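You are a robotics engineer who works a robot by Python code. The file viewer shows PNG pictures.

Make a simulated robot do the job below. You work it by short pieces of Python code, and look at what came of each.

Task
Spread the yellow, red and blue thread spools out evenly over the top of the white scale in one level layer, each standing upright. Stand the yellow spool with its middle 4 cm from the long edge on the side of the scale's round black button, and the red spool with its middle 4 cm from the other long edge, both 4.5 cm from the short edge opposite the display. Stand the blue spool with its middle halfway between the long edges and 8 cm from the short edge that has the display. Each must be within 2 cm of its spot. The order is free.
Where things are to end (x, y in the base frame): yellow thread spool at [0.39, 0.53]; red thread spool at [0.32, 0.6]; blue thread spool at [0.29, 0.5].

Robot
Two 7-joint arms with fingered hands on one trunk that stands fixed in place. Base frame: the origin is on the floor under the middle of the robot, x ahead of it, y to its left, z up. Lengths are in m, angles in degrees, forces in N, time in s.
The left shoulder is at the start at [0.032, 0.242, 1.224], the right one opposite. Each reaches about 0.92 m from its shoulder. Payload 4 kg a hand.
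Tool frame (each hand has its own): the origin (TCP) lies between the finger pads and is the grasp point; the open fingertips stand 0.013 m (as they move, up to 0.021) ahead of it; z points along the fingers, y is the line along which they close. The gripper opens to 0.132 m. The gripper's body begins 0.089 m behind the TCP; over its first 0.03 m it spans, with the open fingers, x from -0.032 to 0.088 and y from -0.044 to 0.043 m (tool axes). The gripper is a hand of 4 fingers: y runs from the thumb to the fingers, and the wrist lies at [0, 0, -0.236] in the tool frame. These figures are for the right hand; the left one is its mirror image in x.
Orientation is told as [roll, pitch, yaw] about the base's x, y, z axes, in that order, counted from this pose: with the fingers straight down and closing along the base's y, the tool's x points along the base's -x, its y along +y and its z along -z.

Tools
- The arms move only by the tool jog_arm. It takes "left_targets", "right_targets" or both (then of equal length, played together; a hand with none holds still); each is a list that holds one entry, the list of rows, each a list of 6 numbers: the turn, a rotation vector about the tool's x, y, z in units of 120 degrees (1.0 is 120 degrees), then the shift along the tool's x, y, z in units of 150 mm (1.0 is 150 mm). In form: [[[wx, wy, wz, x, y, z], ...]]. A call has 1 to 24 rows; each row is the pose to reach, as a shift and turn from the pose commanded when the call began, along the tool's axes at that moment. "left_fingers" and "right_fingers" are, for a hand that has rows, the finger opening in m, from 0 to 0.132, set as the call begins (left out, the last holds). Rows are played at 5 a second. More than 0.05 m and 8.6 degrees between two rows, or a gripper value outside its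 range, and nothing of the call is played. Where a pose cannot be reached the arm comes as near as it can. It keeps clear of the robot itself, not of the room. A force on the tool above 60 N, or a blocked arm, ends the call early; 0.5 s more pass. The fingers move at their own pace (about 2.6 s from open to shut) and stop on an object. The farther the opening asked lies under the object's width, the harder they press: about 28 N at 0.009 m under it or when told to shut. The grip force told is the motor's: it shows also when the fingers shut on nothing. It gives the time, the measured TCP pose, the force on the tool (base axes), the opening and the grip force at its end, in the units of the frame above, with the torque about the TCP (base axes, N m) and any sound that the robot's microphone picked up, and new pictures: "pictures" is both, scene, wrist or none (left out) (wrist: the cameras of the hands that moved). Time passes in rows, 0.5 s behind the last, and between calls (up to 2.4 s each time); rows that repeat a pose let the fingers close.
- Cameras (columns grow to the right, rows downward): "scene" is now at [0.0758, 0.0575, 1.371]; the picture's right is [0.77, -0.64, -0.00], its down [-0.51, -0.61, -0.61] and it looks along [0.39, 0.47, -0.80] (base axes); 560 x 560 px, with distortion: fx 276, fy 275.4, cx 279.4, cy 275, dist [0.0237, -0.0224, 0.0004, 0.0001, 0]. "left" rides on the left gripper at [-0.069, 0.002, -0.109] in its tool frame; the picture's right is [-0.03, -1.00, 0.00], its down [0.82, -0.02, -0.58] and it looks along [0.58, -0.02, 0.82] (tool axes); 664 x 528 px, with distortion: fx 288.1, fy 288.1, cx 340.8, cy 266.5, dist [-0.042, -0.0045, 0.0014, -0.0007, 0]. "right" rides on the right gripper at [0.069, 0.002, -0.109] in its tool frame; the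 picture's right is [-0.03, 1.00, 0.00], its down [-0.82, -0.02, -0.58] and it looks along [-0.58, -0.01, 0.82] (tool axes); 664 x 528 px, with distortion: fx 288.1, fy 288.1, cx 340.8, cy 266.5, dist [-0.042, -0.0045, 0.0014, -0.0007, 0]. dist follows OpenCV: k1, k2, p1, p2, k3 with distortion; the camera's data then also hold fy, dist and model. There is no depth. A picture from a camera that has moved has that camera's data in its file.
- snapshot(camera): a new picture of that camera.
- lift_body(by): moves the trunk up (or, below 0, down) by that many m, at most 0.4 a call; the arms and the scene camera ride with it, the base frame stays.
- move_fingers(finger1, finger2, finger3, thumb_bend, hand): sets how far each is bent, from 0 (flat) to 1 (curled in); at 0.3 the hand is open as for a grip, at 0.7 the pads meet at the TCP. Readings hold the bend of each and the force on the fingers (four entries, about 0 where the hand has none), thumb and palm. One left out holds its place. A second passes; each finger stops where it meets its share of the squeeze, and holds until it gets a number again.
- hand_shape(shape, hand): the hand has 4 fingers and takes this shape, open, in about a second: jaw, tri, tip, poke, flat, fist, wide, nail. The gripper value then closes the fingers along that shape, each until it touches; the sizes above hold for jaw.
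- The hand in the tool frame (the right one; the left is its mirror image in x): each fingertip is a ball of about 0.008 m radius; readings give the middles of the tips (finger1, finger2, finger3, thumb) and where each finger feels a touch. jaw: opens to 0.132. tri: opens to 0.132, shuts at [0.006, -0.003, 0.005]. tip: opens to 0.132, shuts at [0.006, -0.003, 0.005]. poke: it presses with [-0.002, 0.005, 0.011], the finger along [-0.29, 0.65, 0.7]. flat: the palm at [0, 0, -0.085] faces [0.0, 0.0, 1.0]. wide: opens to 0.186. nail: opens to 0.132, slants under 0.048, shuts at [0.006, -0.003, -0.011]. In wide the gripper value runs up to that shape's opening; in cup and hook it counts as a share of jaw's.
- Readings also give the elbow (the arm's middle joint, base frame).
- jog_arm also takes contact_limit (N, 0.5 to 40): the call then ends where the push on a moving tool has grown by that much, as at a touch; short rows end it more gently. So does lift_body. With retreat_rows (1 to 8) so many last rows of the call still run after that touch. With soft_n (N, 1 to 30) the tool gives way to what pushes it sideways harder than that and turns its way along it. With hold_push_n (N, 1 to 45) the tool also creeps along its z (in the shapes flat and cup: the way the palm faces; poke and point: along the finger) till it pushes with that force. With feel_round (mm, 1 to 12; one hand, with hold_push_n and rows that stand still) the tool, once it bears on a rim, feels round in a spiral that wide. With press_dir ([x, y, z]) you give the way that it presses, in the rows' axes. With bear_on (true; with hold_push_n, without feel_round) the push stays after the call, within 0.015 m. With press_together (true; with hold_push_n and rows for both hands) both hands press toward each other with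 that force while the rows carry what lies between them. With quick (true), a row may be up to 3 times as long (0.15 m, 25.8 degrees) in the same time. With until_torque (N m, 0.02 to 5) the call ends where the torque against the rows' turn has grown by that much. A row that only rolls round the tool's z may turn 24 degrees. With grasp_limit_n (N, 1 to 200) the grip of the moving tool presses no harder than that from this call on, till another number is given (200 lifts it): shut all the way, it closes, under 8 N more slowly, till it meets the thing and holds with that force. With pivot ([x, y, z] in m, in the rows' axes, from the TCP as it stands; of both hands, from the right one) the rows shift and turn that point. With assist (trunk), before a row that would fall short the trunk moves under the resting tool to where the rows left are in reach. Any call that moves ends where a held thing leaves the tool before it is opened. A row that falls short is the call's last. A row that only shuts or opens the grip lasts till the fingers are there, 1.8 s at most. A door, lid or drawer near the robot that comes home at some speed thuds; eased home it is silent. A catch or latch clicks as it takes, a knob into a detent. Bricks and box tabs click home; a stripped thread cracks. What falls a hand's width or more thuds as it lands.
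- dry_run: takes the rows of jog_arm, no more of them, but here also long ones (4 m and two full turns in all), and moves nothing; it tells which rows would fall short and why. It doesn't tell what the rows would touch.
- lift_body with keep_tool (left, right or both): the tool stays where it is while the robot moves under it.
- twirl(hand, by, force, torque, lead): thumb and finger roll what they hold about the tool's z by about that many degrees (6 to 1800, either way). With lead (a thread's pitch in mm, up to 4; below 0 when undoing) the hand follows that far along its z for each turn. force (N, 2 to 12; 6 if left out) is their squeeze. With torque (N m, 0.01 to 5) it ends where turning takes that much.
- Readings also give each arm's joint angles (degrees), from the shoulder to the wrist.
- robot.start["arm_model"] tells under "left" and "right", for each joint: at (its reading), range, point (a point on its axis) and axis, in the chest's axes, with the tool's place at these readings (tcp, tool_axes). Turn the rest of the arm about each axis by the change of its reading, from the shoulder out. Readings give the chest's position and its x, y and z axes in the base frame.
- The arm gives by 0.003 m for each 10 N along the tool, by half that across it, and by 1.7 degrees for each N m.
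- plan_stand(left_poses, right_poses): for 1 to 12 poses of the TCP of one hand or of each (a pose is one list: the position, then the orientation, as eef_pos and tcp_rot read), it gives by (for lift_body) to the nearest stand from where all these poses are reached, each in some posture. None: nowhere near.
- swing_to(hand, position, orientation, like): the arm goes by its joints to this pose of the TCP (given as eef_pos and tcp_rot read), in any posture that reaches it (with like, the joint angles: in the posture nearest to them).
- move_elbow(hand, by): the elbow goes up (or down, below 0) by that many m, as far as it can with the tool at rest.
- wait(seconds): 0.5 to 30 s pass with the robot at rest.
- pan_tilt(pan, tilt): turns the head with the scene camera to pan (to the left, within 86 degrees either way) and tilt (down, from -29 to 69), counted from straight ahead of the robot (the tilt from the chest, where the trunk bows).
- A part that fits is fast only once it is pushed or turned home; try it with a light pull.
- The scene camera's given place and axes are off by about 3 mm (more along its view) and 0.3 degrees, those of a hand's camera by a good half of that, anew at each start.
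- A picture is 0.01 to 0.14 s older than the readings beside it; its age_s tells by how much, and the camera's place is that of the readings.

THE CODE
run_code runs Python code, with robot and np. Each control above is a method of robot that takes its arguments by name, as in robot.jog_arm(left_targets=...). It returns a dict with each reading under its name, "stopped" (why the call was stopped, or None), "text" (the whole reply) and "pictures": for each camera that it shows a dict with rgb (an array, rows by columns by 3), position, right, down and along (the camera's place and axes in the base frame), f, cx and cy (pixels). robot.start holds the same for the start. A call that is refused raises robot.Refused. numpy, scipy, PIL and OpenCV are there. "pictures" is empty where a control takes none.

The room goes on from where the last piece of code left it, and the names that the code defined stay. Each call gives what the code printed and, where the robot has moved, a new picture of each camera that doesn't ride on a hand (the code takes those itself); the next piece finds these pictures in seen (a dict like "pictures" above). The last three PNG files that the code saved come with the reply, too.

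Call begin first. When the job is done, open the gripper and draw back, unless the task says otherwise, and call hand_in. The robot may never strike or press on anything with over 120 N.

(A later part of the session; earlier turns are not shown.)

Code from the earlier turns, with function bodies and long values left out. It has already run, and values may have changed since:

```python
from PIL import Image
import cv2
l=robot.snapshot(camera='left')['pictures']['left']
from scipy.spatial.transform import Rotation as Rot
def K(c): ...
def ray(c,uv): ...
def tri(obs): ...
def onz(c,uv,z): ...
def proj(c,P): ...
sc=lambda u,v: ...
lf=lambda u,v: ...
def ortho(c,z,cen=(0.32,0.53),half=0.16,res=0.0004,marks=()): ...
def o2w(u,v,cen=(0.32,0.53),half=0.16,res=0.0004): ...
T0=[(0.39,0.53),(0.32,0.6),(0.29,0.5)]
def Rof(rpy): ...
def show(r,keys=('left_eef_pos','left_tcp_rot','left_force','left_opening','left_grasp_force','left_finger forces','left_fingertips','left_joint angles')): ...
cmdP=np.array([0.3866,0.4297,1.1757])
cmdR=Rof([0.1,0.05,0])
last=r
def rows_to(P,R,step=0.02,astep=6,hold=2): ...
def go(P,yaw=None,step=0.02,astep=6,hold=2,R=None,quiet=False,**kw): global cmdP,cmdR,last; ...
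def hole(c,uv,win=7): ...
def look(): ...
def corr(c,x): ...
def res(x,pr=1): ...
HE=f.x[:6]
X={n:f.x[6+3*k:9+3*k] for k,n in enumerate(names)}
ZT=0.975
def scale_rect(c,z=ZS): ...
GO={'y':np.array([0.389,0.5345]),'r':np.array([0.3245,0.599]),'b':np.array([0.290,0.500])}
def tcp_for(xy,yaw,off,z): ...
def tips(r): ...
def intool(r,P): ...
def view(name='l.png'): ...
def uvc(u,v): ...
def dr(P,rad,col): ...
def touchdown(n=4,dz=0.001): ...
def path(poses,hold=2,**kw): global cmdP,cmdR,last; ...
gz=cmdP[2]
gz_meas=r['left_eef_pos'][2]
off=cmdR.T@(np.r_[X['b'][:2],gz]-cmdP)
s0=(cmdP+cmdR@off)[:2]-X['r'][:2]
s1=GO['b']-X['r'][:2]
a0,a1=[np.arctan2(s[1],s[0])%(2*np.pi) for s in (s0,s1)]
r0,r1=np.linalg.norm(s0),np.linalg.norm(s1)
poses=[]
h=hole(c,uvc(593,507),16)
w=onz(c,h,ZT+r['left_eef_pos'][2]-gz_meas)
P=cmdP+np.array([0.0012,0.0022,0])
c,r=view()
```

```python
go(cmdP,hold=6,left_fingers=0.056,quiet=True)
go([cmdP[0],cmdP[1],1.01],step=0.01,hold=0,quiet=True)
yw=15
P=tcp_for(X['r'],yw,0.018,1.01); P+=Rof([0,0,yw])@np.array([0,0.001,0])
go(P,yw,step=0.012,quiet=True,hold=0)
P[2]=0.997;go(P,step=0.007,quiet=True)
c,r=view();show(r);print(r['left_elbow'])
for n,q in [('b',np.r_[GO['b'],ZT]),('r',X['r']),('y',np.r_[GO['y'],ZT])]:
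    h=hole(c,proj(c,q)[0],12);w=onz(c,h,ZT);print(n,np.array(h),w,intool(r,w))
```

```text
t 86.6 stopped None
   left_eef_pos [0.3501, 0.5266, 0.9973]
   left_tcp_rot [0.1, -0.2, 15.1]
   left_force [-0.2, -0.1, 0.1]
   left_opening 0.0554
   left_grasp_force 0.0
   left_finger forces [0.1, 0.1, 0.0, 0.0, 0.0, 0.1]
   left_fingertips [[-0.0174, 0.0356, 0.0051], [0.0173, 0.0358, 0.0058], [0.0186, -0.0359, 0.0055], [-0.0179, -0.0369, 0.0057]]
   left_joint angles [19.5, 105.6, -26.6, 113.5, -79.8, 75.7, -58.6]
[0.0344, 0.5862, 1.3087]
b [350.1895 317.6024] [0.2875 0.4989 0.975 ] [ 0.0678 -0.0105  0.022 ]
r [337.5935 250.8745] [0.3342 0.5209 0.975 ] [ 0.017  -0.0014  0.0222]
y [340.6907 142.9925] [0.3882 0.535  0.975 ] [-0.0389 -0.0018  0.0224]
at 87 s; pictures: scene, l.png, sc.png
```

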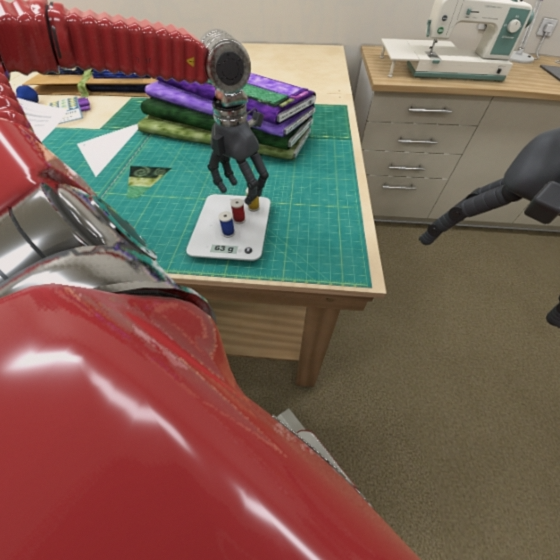

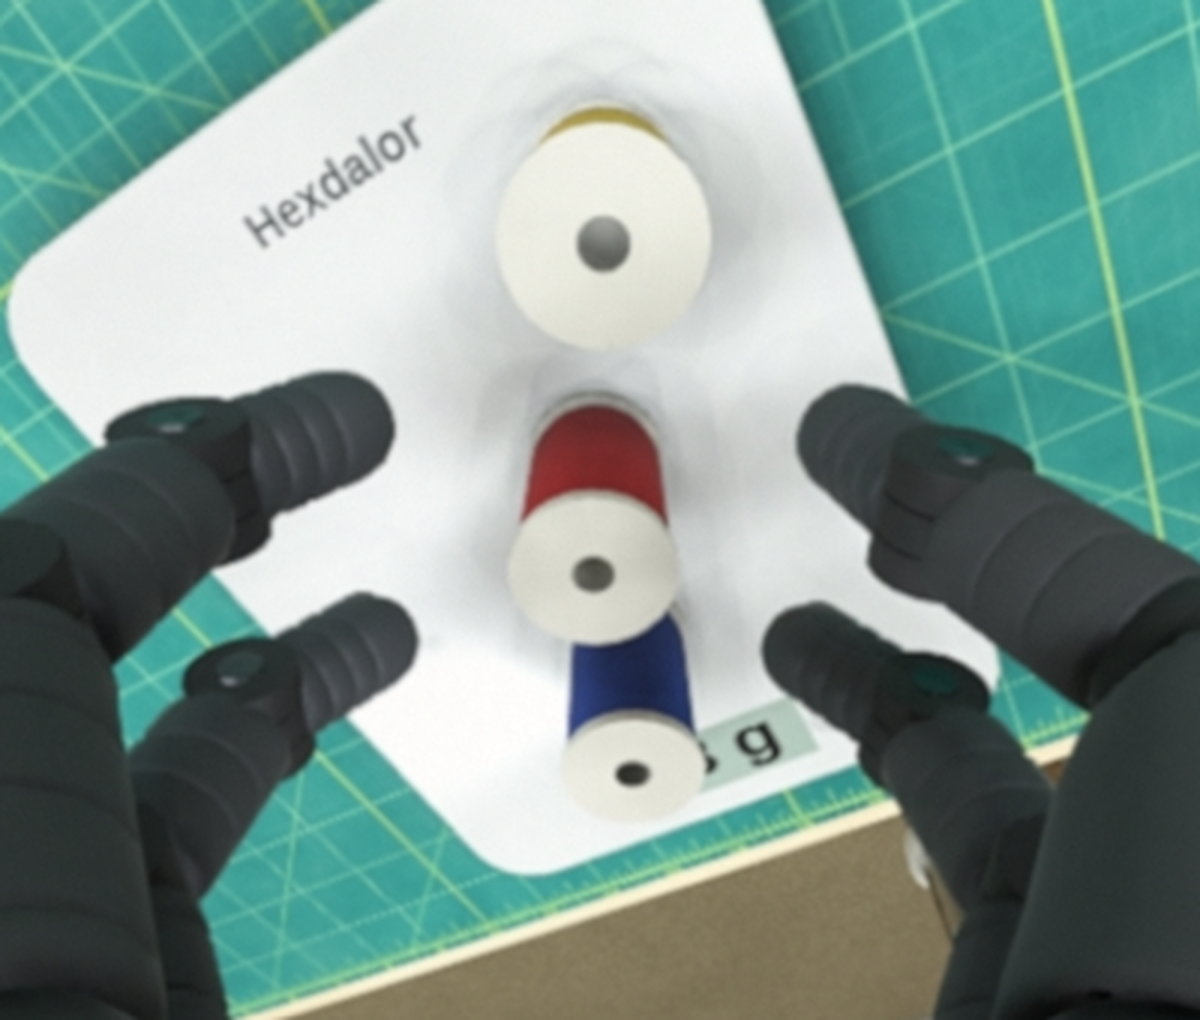

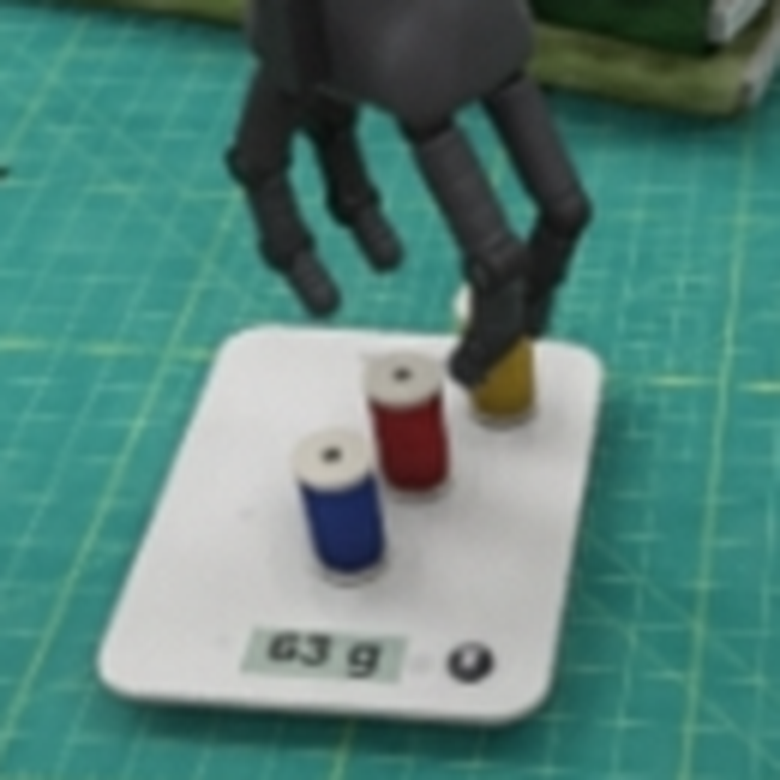

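```python
P=cmdP+cmdR@np.array([-0.001,0.0,0]);P[2]=0.960
go(P,step=0.005,contact_limit=4,quiet=True)
c,r=view();show(r);print(r['left_bend'])
h=hole(c,proj(c,X['r'])[0],13);w=onz(c,h,ZT);print(np.array(h),w,intool(r,w))
```

```text
t 89.3 stopped None
   left_eef_pos [0.3525, 0.5268, 0.9623]
   left_tcp_rot [0.1, -0.1, 15.1]
   left_force [-0.9, 0.0, -0.1]
   left_opening 0.0554
   left_grasp_force 0.1
   left_finger forces [0.0, 0.0, 0.0, 0.0, 0.0, 0.1]
   left_fingertips [[-0.0174, 0.0356, 0.0051], [0.0173, 0.0358, 0.0058], [0.0186, -0.0359, 0.0055], [-0.0179, -0.0369, 0.0057]]
   left_joint angles [17.2, 102.6, -28.0, 112.9, -83.8, 73.2, -57.6]
[0.53, 0.53, 0.53, 0.53]
[335.8112 296.9876] [0.3335 0.5208 0.975 ] [ 0.0199 -0.0009 -0.0127]
at 89 s; pictures: scene, l.png, sc.png
```

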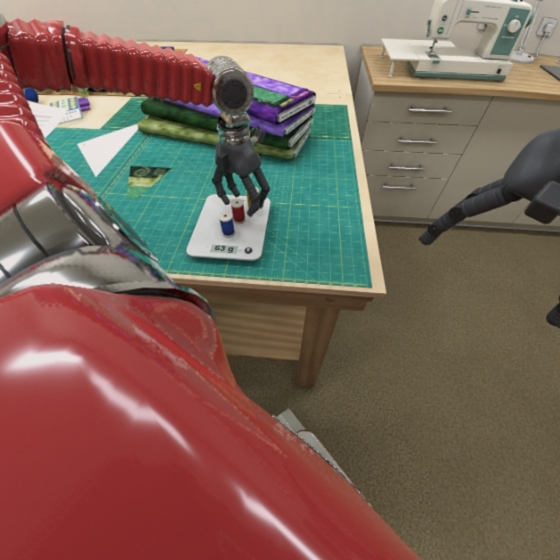

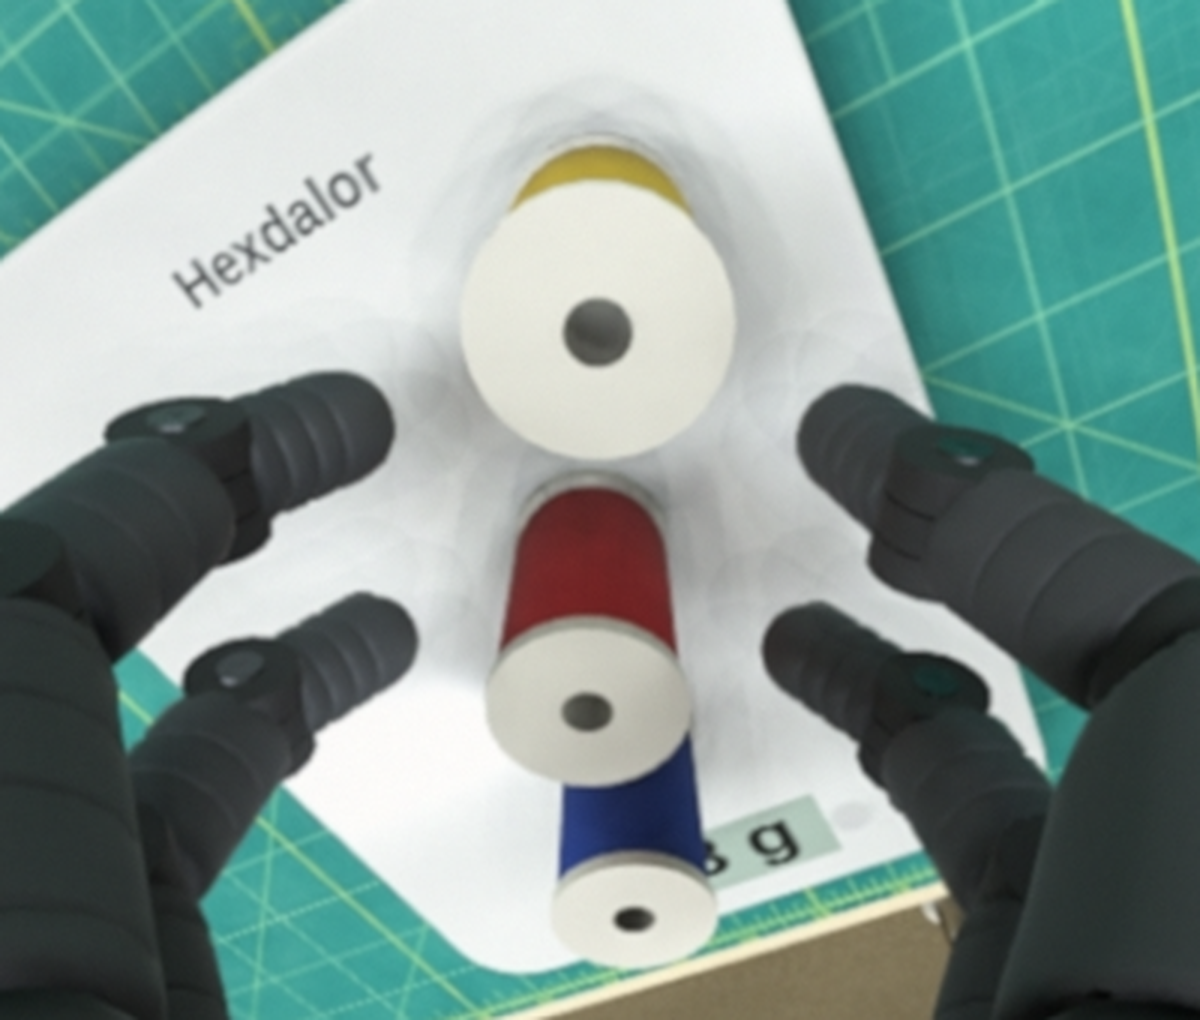

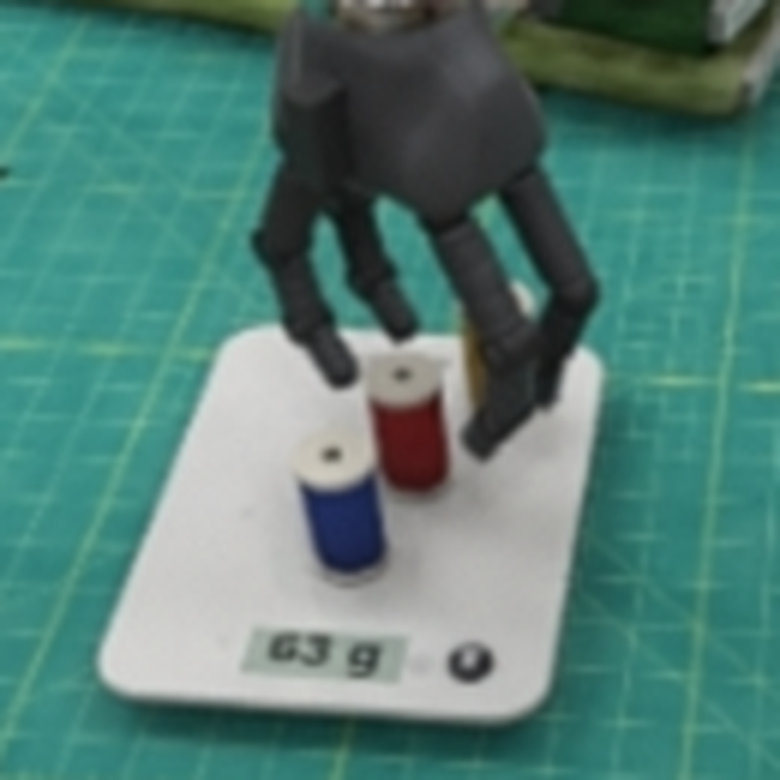

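```python
r=robot.move_fingers(finger2=0.59,finger3=0.59,hand='left');show(r);print(r['left_bend'])
r=robot.move_fingers(finger2=0.655,finger3=0.655,hand='left');show(r);print(r['left_bend'],r.get('left_touch'))
c,r=view();show(r)
h=hole(c,proj(c,X['r'])[0],13);w=onz(c,h,ZT);print(np.array(h),w,intool(r,w))
```

```text
t 90.6 stopped None
   left_eef_pos [0.3526, 0.5269, 0.9623]
   left_tcp_rot [0.1, -0.1, 15.1]
   left_force [0.6, 1.0, -0.4]
   left_opening 0.0565
   left_grasp_force 0.1
   left_finger forces [0.1, 0.0, 0.1, 0.0, 0.0, 0.1]
   left_fingertips [[-0.0174, 0.0356, 0.0051], [0.018, 0.0291, 0.0048], [0.0176, -0.0276, 0.0055], [-0.0179, -0.0369, 0.0057]]
   left_joint angles [17.2, 102.6, -28.0, 112.9, -83.8, 73.2, -57.6]
[0.53, 0.57, 0.58, 0.53]
t 91.9 stopped None
   left_eef_pos [0.3526, 0.5269, 0.9623]
   left_tcp_rot [0.1, -0.1, 15.1]
   left_force [0.6, -0.9, 0.4]
   left_opening 0.0565
   left_grasp_force 1.9
   left_finger forces [0.0, 1.6, 1.5, 0.0, 0.1, 0.1]
   left_fingertips [[-0.0174, 0.0356, 0.0051], [0.018, 0.0229, 0.006], [0.0176, -0.0204, 0.0065], [-0.0179, -0.0369, 0.0057]]
   left_joint angles [17.2, 102.6, -28.0, 112.9, -83.8, 73.2, -57.6]
[0.53, 0.61, 0.62, 0.53] [None, [0.0196, 0.0167, 0.0066], [0.0204, -0.014, 0.0058], None]
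t 92.4 stopped None
   left_eef_pos [0.3526, 0.5269, 0.9622]
   left_tcp_rot [0.1, -0.1, 15.1]
   left_force [0.6, -0.6, 0.5]
   left_opening 0.0565
   left_grasp_force 1.6
   left_finger forces [0.0, 1.6, 1.7, 0.0, 0.0, 0.0]
   left_fingertips [[-0.0174, 0.0356, 0.0051], [0.018, 0.0229, 0.006], [0.0176, -0.0204, 0.0065], [-0.0179, -0.0369, 0.0057]]
   left_joint angles [17.2, 102.6, -28.0, 112.9, -83.8, 73.2, -57.6]
[333.8303 297.4628] [0.3331 0.5216 0.975 ] [ 0.0202 -0.     -0.0128]
at 92 s; pictures: scene, l.png, sc.png
```

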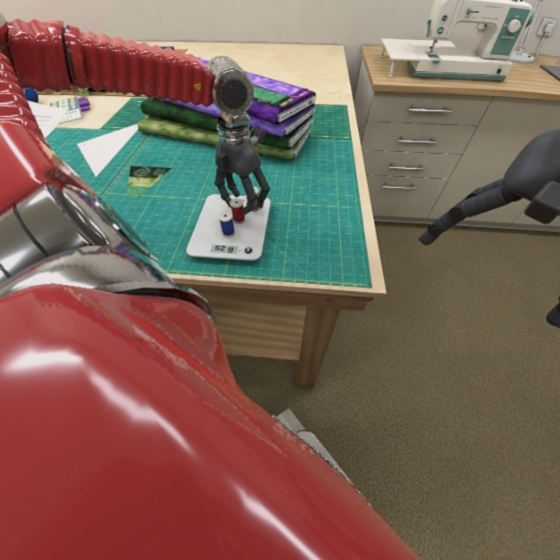

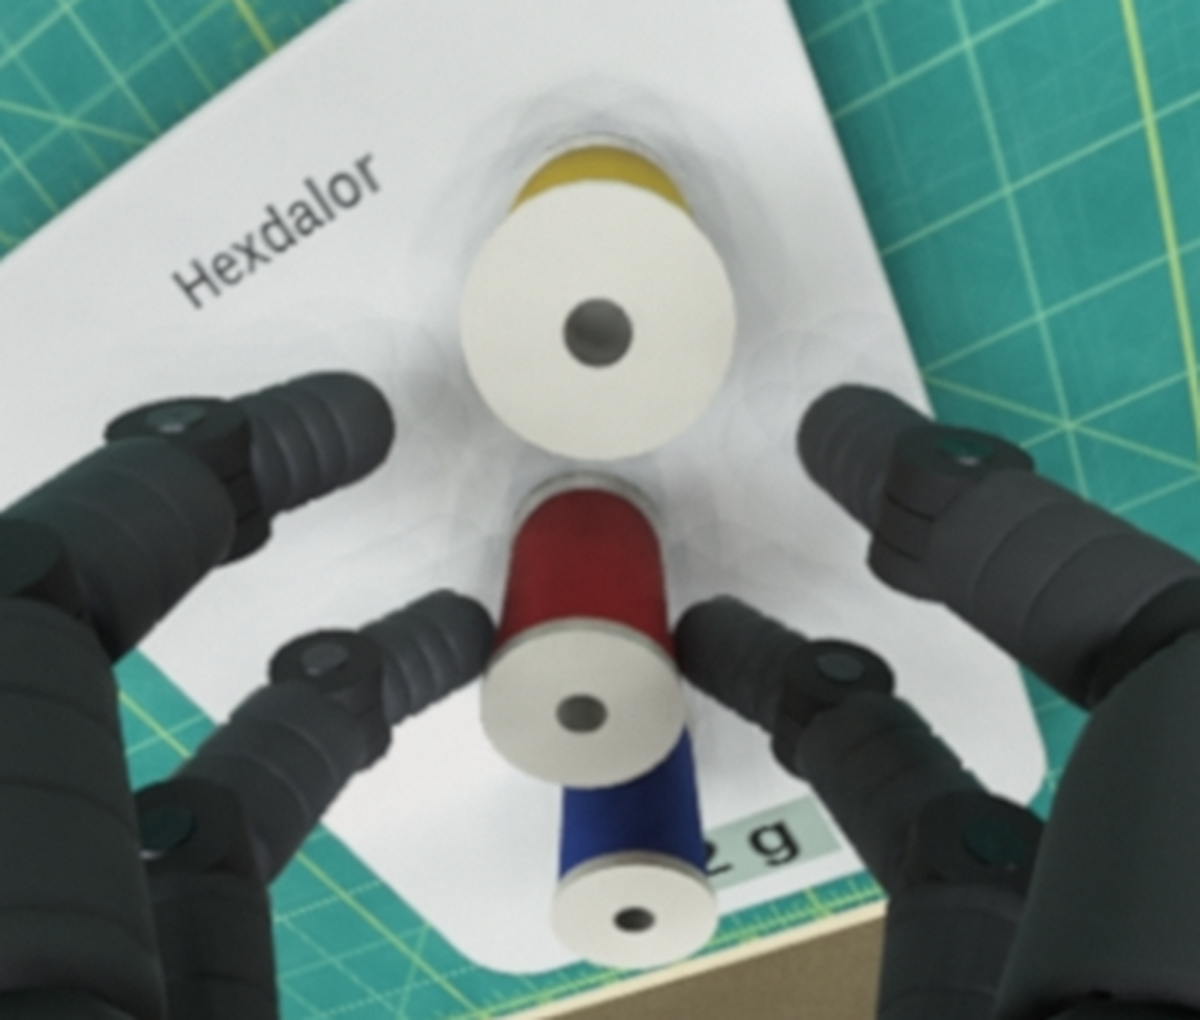

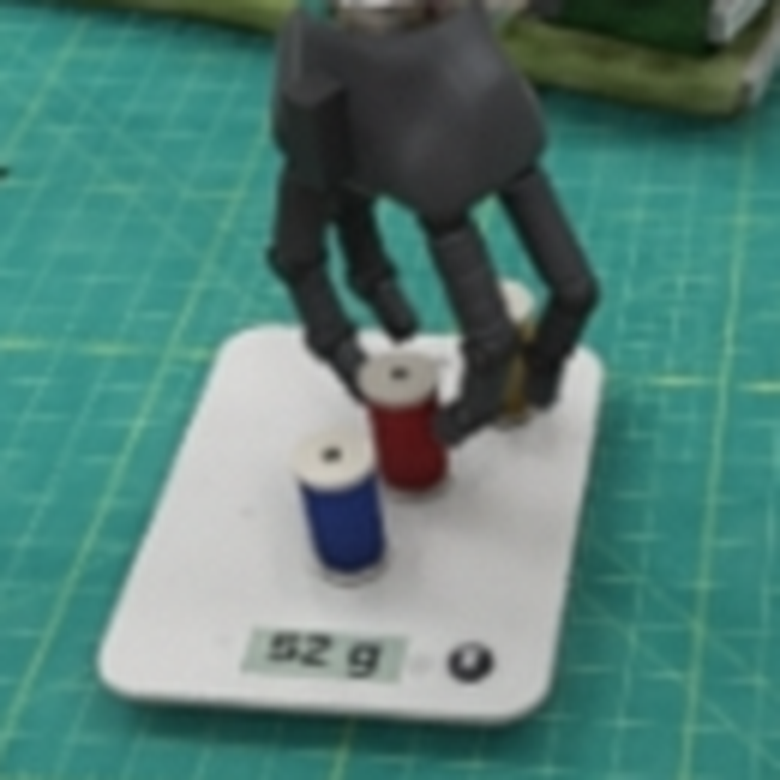

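```python
r=go(cmdP,hold=1,grasp_limit_n=13)
r=robot.move_fingers(finger2=0.68,finger3=0.68,hand='left');show(r);print(r['left_bend'],r.get('left_touch'))
gP=cmdP.copy();gz_meas=r['left_eef_pos'][2]
go(gP+np.array([0,0,0.006]),step=0.002,quiet=True)
c,r=view();show(r)
h=hole(c,uvc(582,712),13);print(h)
```

```text
t 93.1 stopped None
   left_eef_pos [0.3526, 0.5269, 0.9623]
   left_tcp_rot [0.1, -0.1, 15.1]
   left_force [-1.1, 0.1, 0.1]
   left_opening 0.0565
   left_grasp_force 3.5
   left_finger forces [0.1, 3.4, 3.4, 0.0, 0.1, 0.0]
   left_fingertips [[-0.0174, 0.0356, 0.0051], [0.0177, 0.0248, 0.0055], [0.0178, -0.0178, 0.0044], [-0.0179, -0.0369, 0.0057]]
   left_joint angles [17.2, 102.6, -28.0, 112.9, -83.8, 73.2, -57.6]
t 94.0 stopped None
   left_eef_pos [0.3523, 0.5274, 0.963]
   left_tcp_rot [0.1, -0.1, 15.1]
   left_force [0.2, -0.4, 2.3]
   left_opening 0.0565
   left_grasp_force 1.8
   left_finger forces [0.0, 2.6, 2.8, 0.1, 0.1, 0.0]
   left_fingertips [[-0.0174, 0.0356, 0.0051], [0.0183, 0.0251, 0.0076], [0.0186, -0.0182, 0.007], [-0.0179, -0.0369, 0.0057]]
   left_joint angles [17.2, 102.5, -27.9, 112.9, -83.7, 73.4, -57.6]
[0.53, 0.59, 0.63, 0.53] [None, [0.0193, 0.0188, 0.0081], [0.0205, -0.0116, 0.0071], None]
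t 95.8 stopped None
   left_eef_pos [0.3526, 0.5256, 0.9681]
   left_tcp_rot [0.1, -0.1, 15.1]
   left_force [0.0, -0.4, -0.1]
   left_opening 0.0565
   left_grasp_force 2.6
   left_finger forces [0.1, 2.6, 2.6, 0.1, 0.1, 0.0]
   left_fingertips [[-0.0174, 0.0356, 0.0051], [0.0183, 0.0251, 0.0076], [0.0186, -0.0182, 0.007], [-0.0179, -0.0369, 0.0057]]
   left_joint angles [17.5, 103.0, -27.7, 113.2, -83.2, 73.7, -57.5]
(np.float64(327.32064034815045), np.float64(295.2747901771837))
at 96 s; pictures: scene, l.png, sc.png
```

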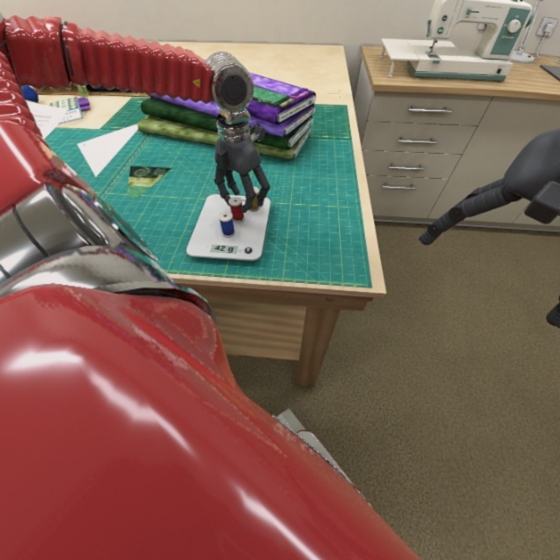

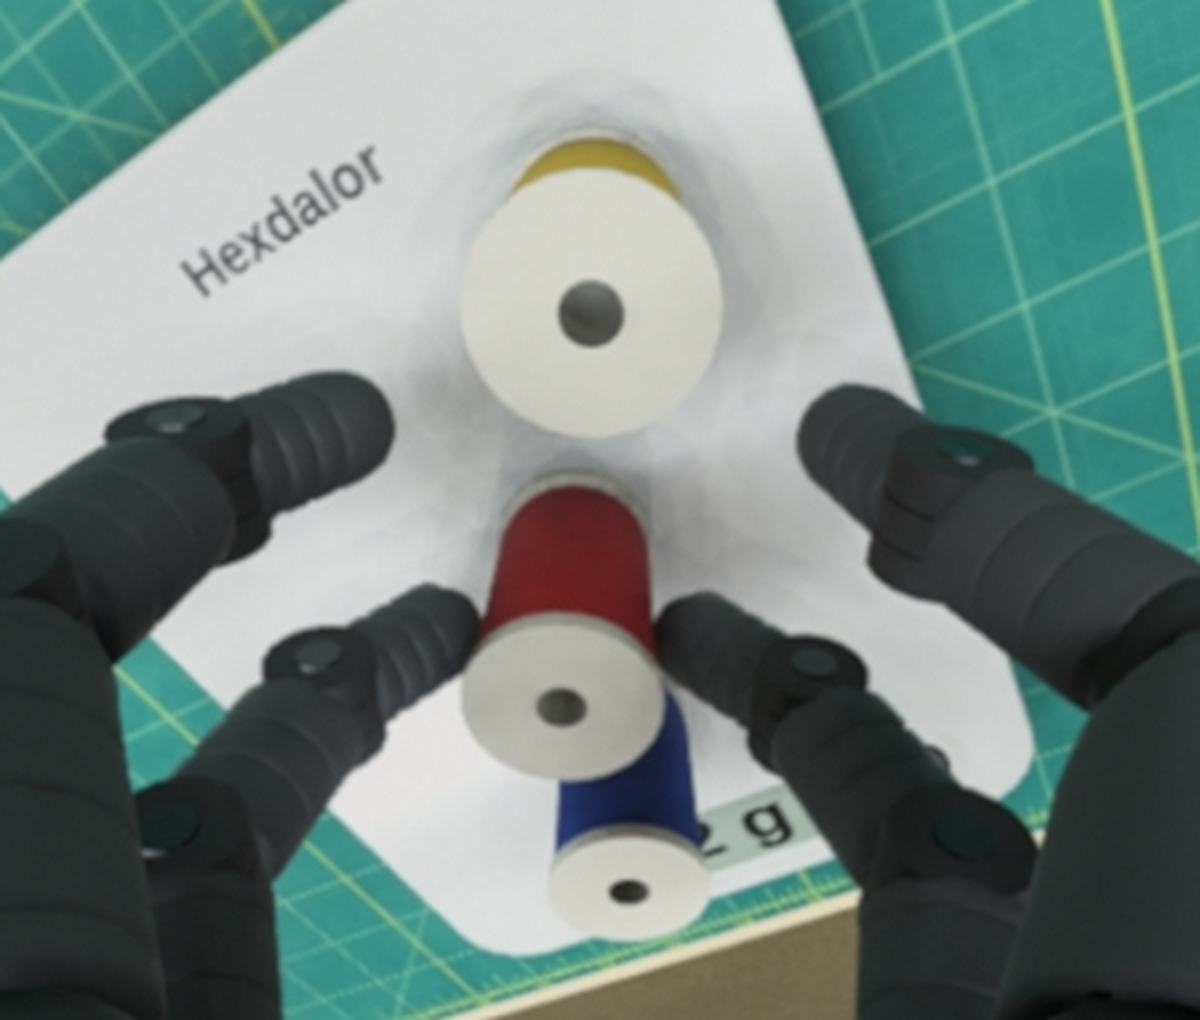

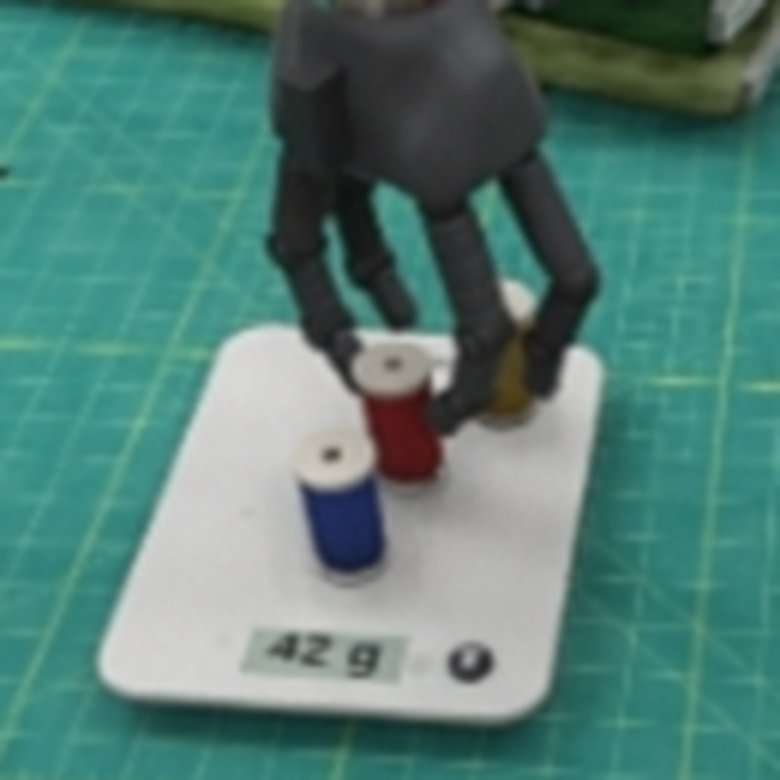

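```python
go(gP+np.array([0,0,0.040]),step=0.006,hold=1,quiet=True)
P=np.r_[GO['r'],gP[2]+0.040]-cmdR@np.array([0.0185,0.003,0])
go(P,step=0.008,quiet=True,hold=1)
P[2]=gP[2]+0.010
go(P,step=0.006,quiet=True)
c,r=view();show(r);print(r['left_elbow'])
h=hole(c,uvc(561,706),13);w=onz(c,h,ZT+r['left_eef_pos'][2]-gz_meas-0.001);print(np.array(h),w)
```

```text
t 102.2 stopped None
   left_eef_pos [0.3423, 0.6004, 0.9694]
   left_tcp_rot [0.1, -0.1, 15.1]
   left_force [-0.3, -0.3, -0.8]
   left_opening 0.0565
   left_grasp_force 2.4
   left_finger forces [0.1, 2.4, 2.3, 0.1, 0.0, 0.1]
   left_fingertips [[-0.0174, 0.0356, 0.0051], [0.0183, 0.0251, 0.0076], [0.0186, -0.0182, 0.007], [-0.0179, -0.0369, 0.0057]]
   left_joint angles [21.2, 106.3, -35.8, 102.8, -77.9, 70.7, -71.9]
[0.0284, 0.5852, 1.3109]
[327.2259 295.2987] [0.3224 0.5977 0.9804]
at 102 s; pictures: scene, l.png, sc.png
```

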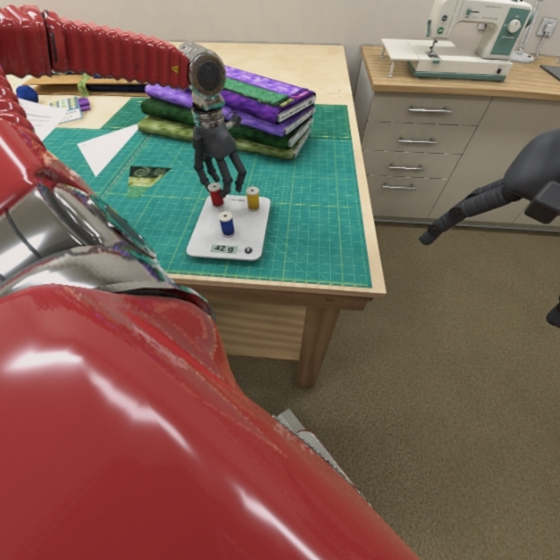

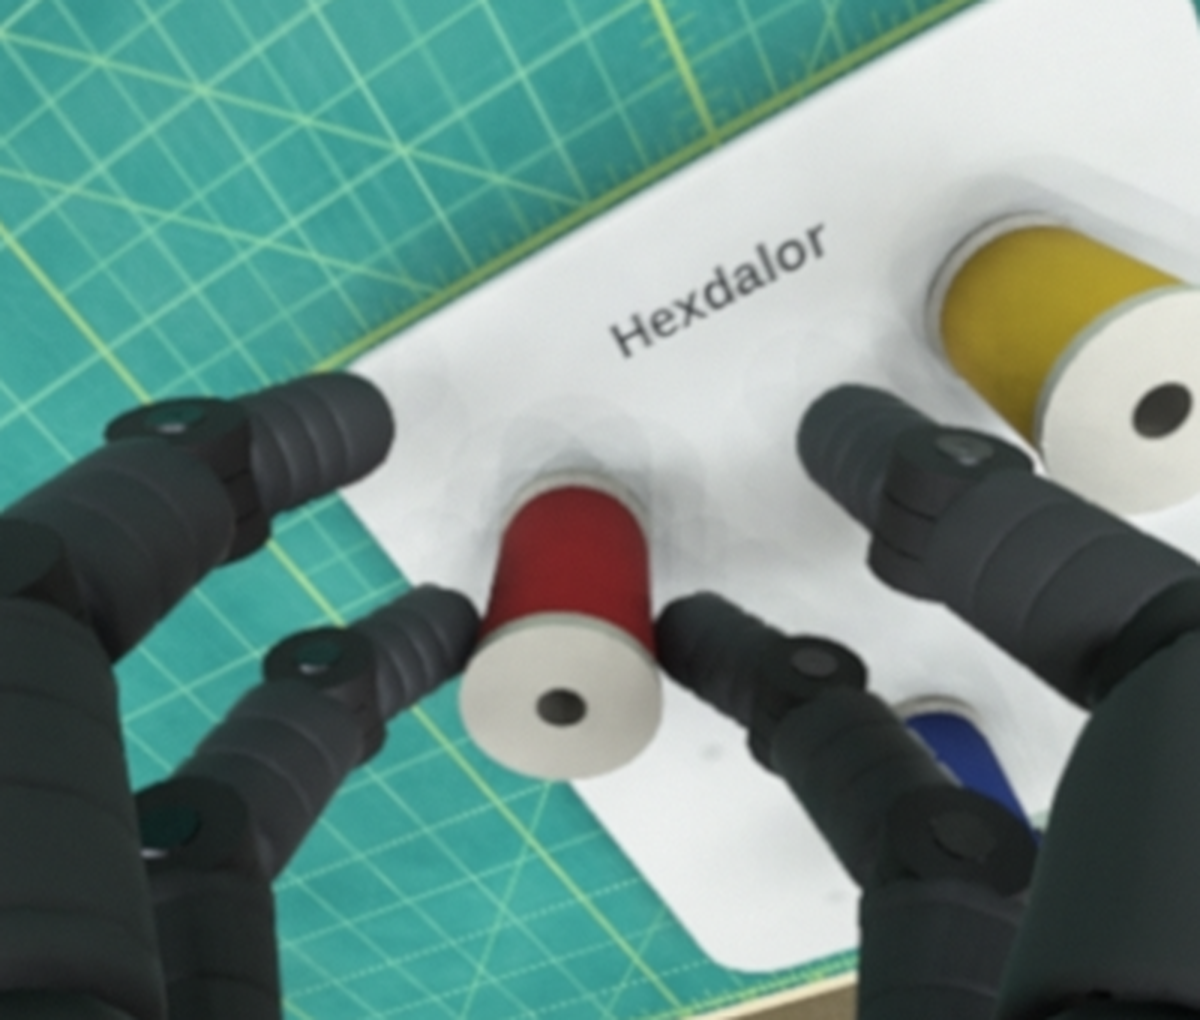

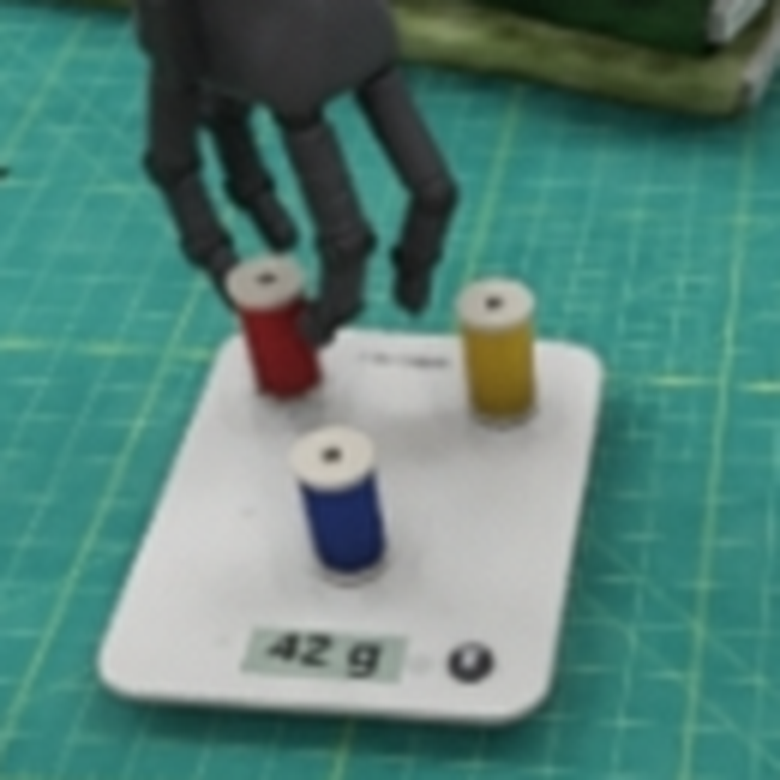

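```python
P=cmdP+np.array([0.001,0.0015,-0.003])
r=go(P,step=0.001,contact_limit=2.5,quiet=True)
r=robot.wait(seconds=1.0);print(r['left_eef_pos'],r['left_mean force'])
if r['left_mean force'][2]<0.35: touchdown(8,0.001)
c,r=view();show(r)
```

```text
[0.343, 0.602, 0.9674] [-0.09, 0.18, -0.37]
[0.343, 0.6031, 0.9668] [0.05, 0.26, -0.4]
[0.3438, 0.6026, 0.9663] [-0.01, -0.04, -0.48]
[0.3439, 0.6015, 0.9642] [-0.24, 0.13, -0.21]
[0.3445, 0.6008, 0.9646] [0.1, -0.11, -0.23]
[0.3445, 0.6025, 0.9636] [0.34, -0.12, 1.17]
t 112.9 stopped None
   left_eef_pos [0.3445, 0.6025, 0.9636]
   left_tcp_rot [0.1, -0.1, 15.1]
   left_force [0.9, -0.4, 1.4]
   left_opening 0.0565
   left_grasp_force 2.7
   left_finger forces [0.0, 2.7, 2.6, 0.0, 0.0, 0.1]
   left_fingertips [[-0.0174, 0.0356, 0.0051], [0.0183, 0.0251, 0.0076], [0.0186, -0.0182, 0.007], [-0.0179, -0.0369, 0.0057]]
   left_joint angles [20.7, 105.6, -35.9, 102.4, -78.6, 70.3, -71.7]
at 113 s; pictures: scene, l.png, sc.png
```

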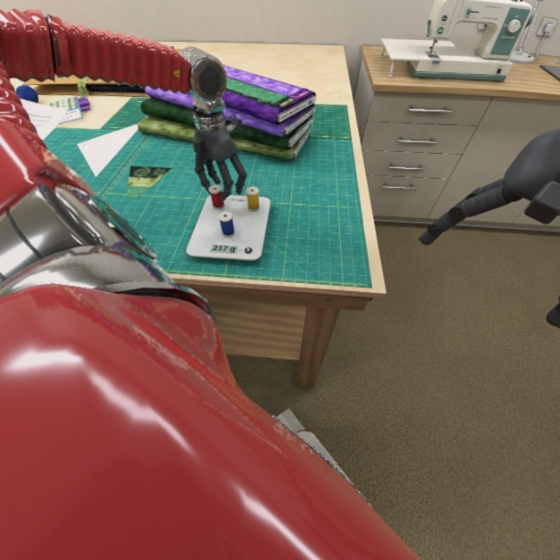

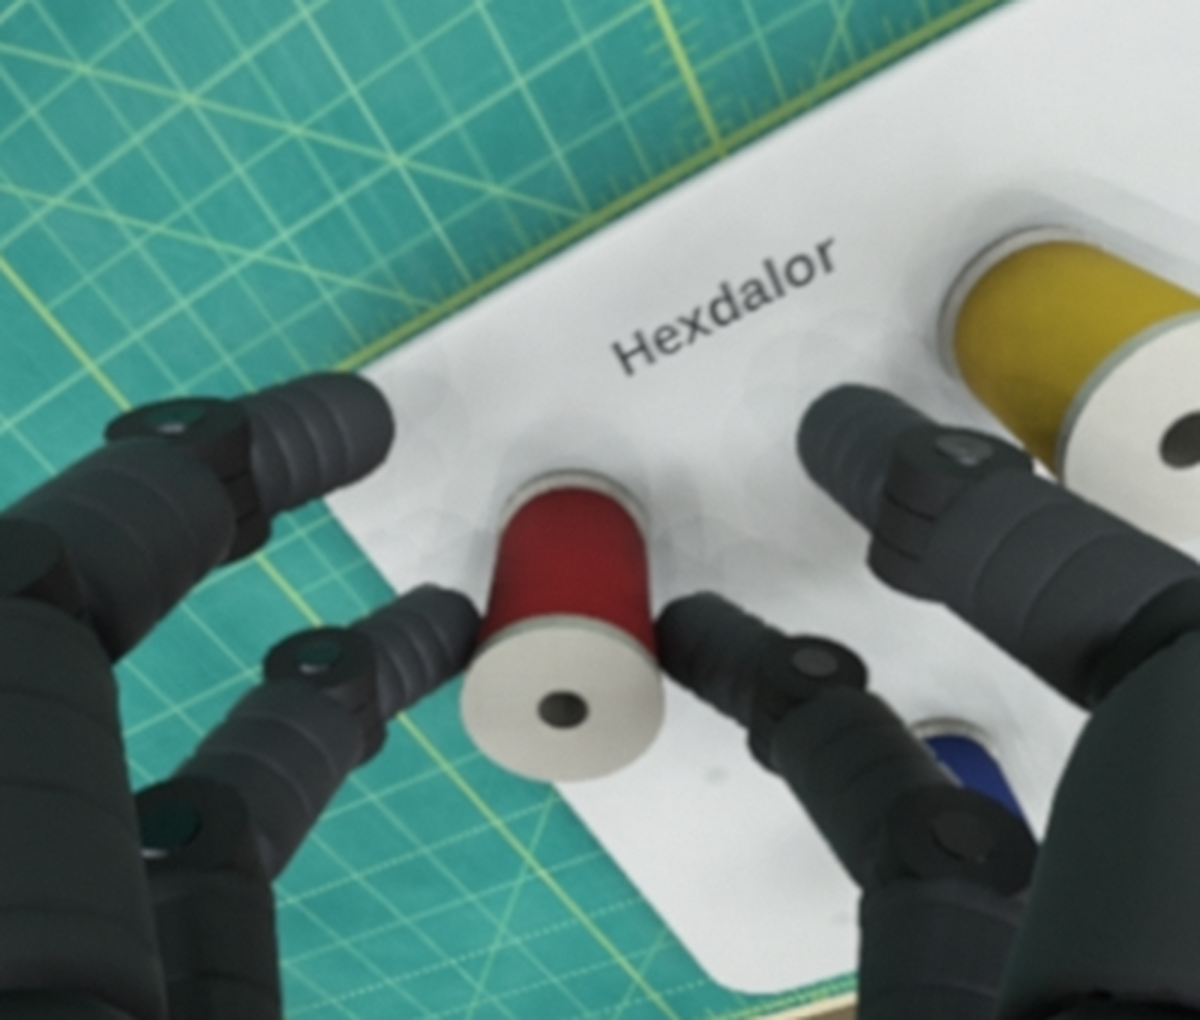

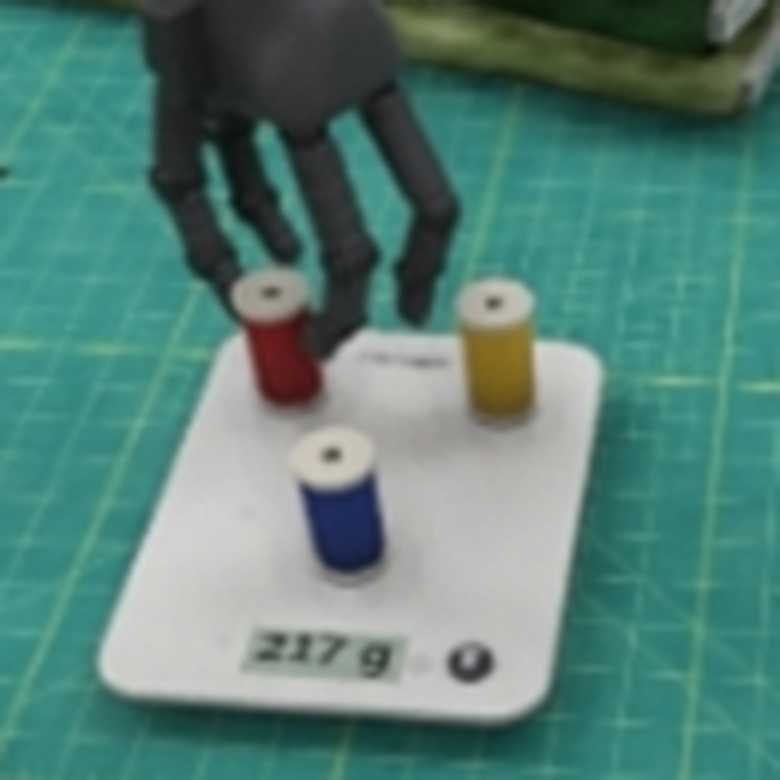

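```python
r=robot.move_fingers(finger2=0.53,finger3=0.53,hand='left');show(r)
r=robot.wait(seconds=0.5)
if max(r['left_finger forces'])<0.4:
    go([cmdP[0],cmdP[1],1.02],step=0.008,hold=0,quiet=True)
    go((0.345,0.55,1.06),45,left_fingers=0.132,hold=8,quiet=True)
c,r=look()
cen2,u2,v2,L2,W2,im=scale_rect(c);print(cen2,np.degrees(np.arctan2(u2[1],u2[0])),L2,W2)
cc=corr(c,HE)
for n,g in zip('yrb',T0):
    h=hole(cc,proj(cc,np.r_[GO[n],ZT])[0],9);w=onz(cc,h,ZT)[:2];a=(w-cen2)@u2;b=(w-cen2)@v2
    print(n,w,'err to given',np.linalg.norm(w-g).round(4),'| far edge',round(L2/2-a,4),'display edge',round(L2/2+a,4),'button side',round(W2/2-b,4),'other side',round(W2/2+b,4))
Image.fromarray(c['rgb']).resize((1328,1056),Image.LANCZOS).save('l.png')
```

```text
t 114.1 stopped None
   left_eef_pos [0.3425, 0.6003, 0.9627]
   left_tcp_rot [0.1, -0.1, 15.1]
   left_force [0.4, -1.5, 0.2]
   left_opening 0.0565
   left_grasp_force 0.1
   left_finger forces [0.0, 0.1, 0.0, 0.0, 0.0, 0.0]
   left_fingertips [[-0.0174, 0.0356, 0.0051], [0.0178, 0.0359, 0.0053], [0.0181, -0.0309, 0.0061], [-0.0179, -0.0369, 0.0057]]
   left_joint angles [20.7, 105.6, -36.0, 102.5, -78.6, 70.2, -71.7]
[0.3122 0.5228] 44.999992 0.22090012 0.16998844
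y [0.3892 0.535 ] err to given 0.0051 | far edge 0.0474 display edge 0.1735 button side 0.0392 other side 0.1308
r [0.3239 0.5987] err to given 0.0041 | far edge 0.0485 display edge 0.1724 button side 0.1304 other side 0.0396
b [0.2879 0.4986] err to given 0.0025 | far edge 0.1448 display edge 0.0761 button side 0.0851 other side 0.0849
at 120 s; pictures: scene, l.png
```

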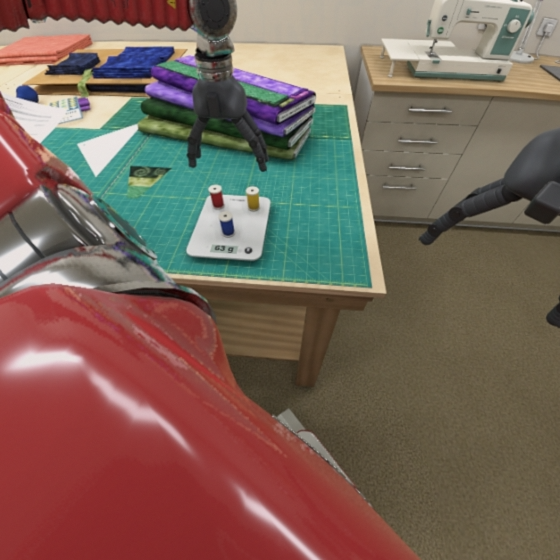

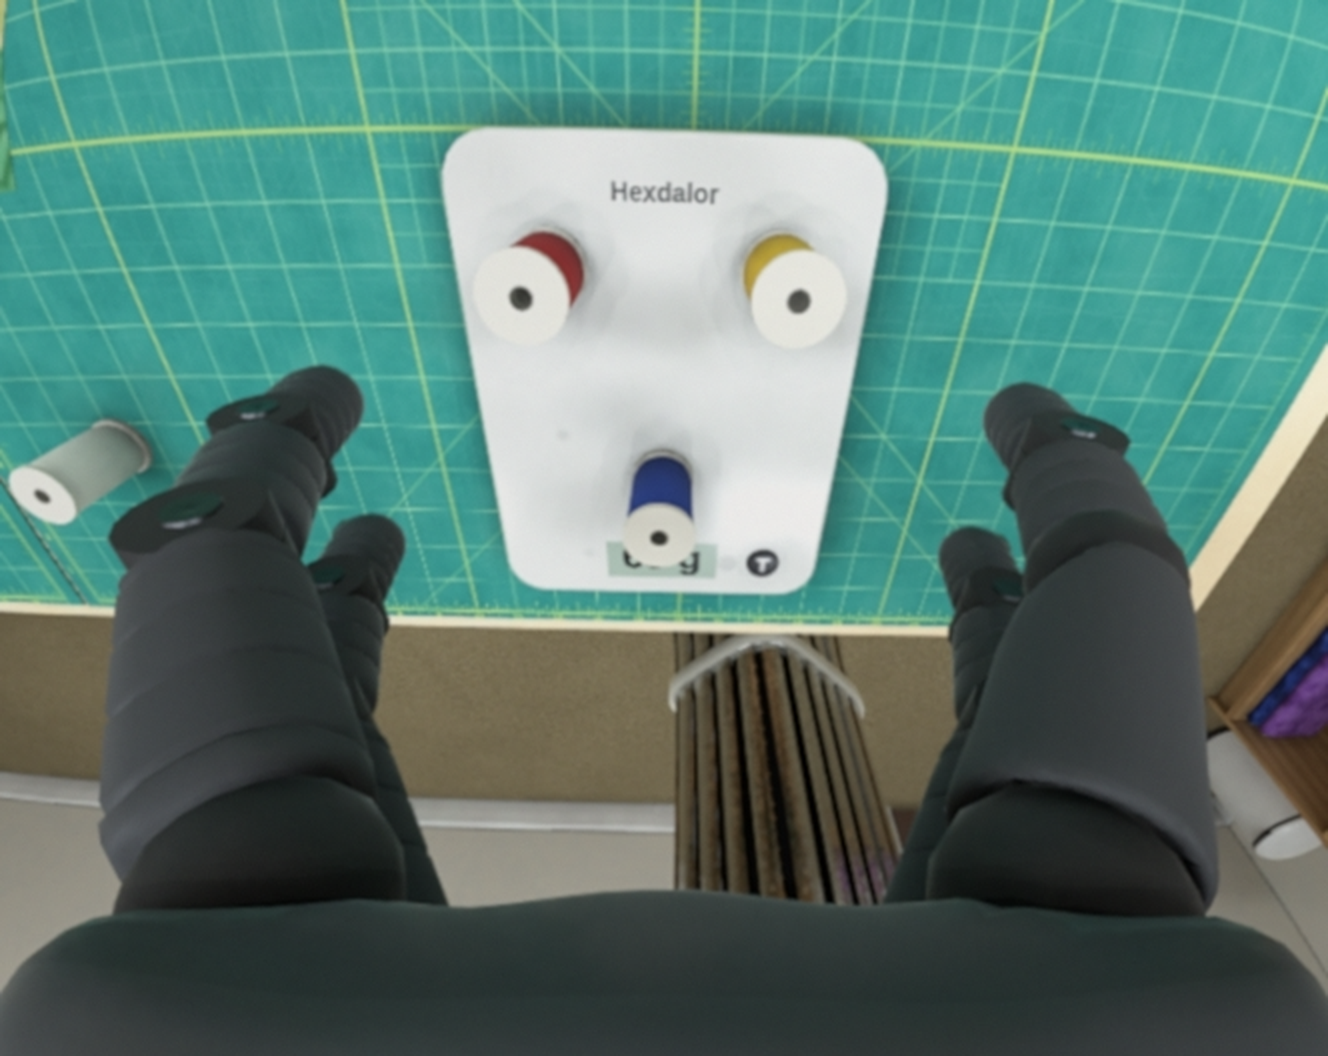

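```python
go((0.35,0.54,1.13),45,hold=0,quiet=True)
go((0.3866,0.4297,1.175),0,quiet=True)
c,r=look();show(r)
s=robot.snapshot(camera='scene')['pictures']['scene']
Image.fromarray(np.hstack([cv2.resize(s['rgb'][160:290,170:300],(528,528),interpolation=cv2.INTER_CUBIC),c['rgb'],l['rgb']])).save('fin.png')
```

```text
t 124.0 stopped None
   left_eef_pos [0.3853, 0.4326, 1.1772]
   left_tcp_rot [-0.4, 0.0, 0.2]
   left_force [-1.4, -0.3, -0.8]
   left_opening 0.1306
   left_grasp_force 0.0
   left_finger forces [0.1, 0.0, 0.1, 0.1, 0.0, 0.0]
   left_fingertips [[-0.0176, 0.0742, 0.0052], [0.0183, 0.0742, 0.0048], [0.0179, -0.0736, 0.0055], [-0.0175, -0.0751, 0.0048]]
   left_joint angles [-1.6, 120.3, 15.3, 109.2, -58.0, 88.7, -65.6]
at 124 s; pictures: scene, fin.png
```

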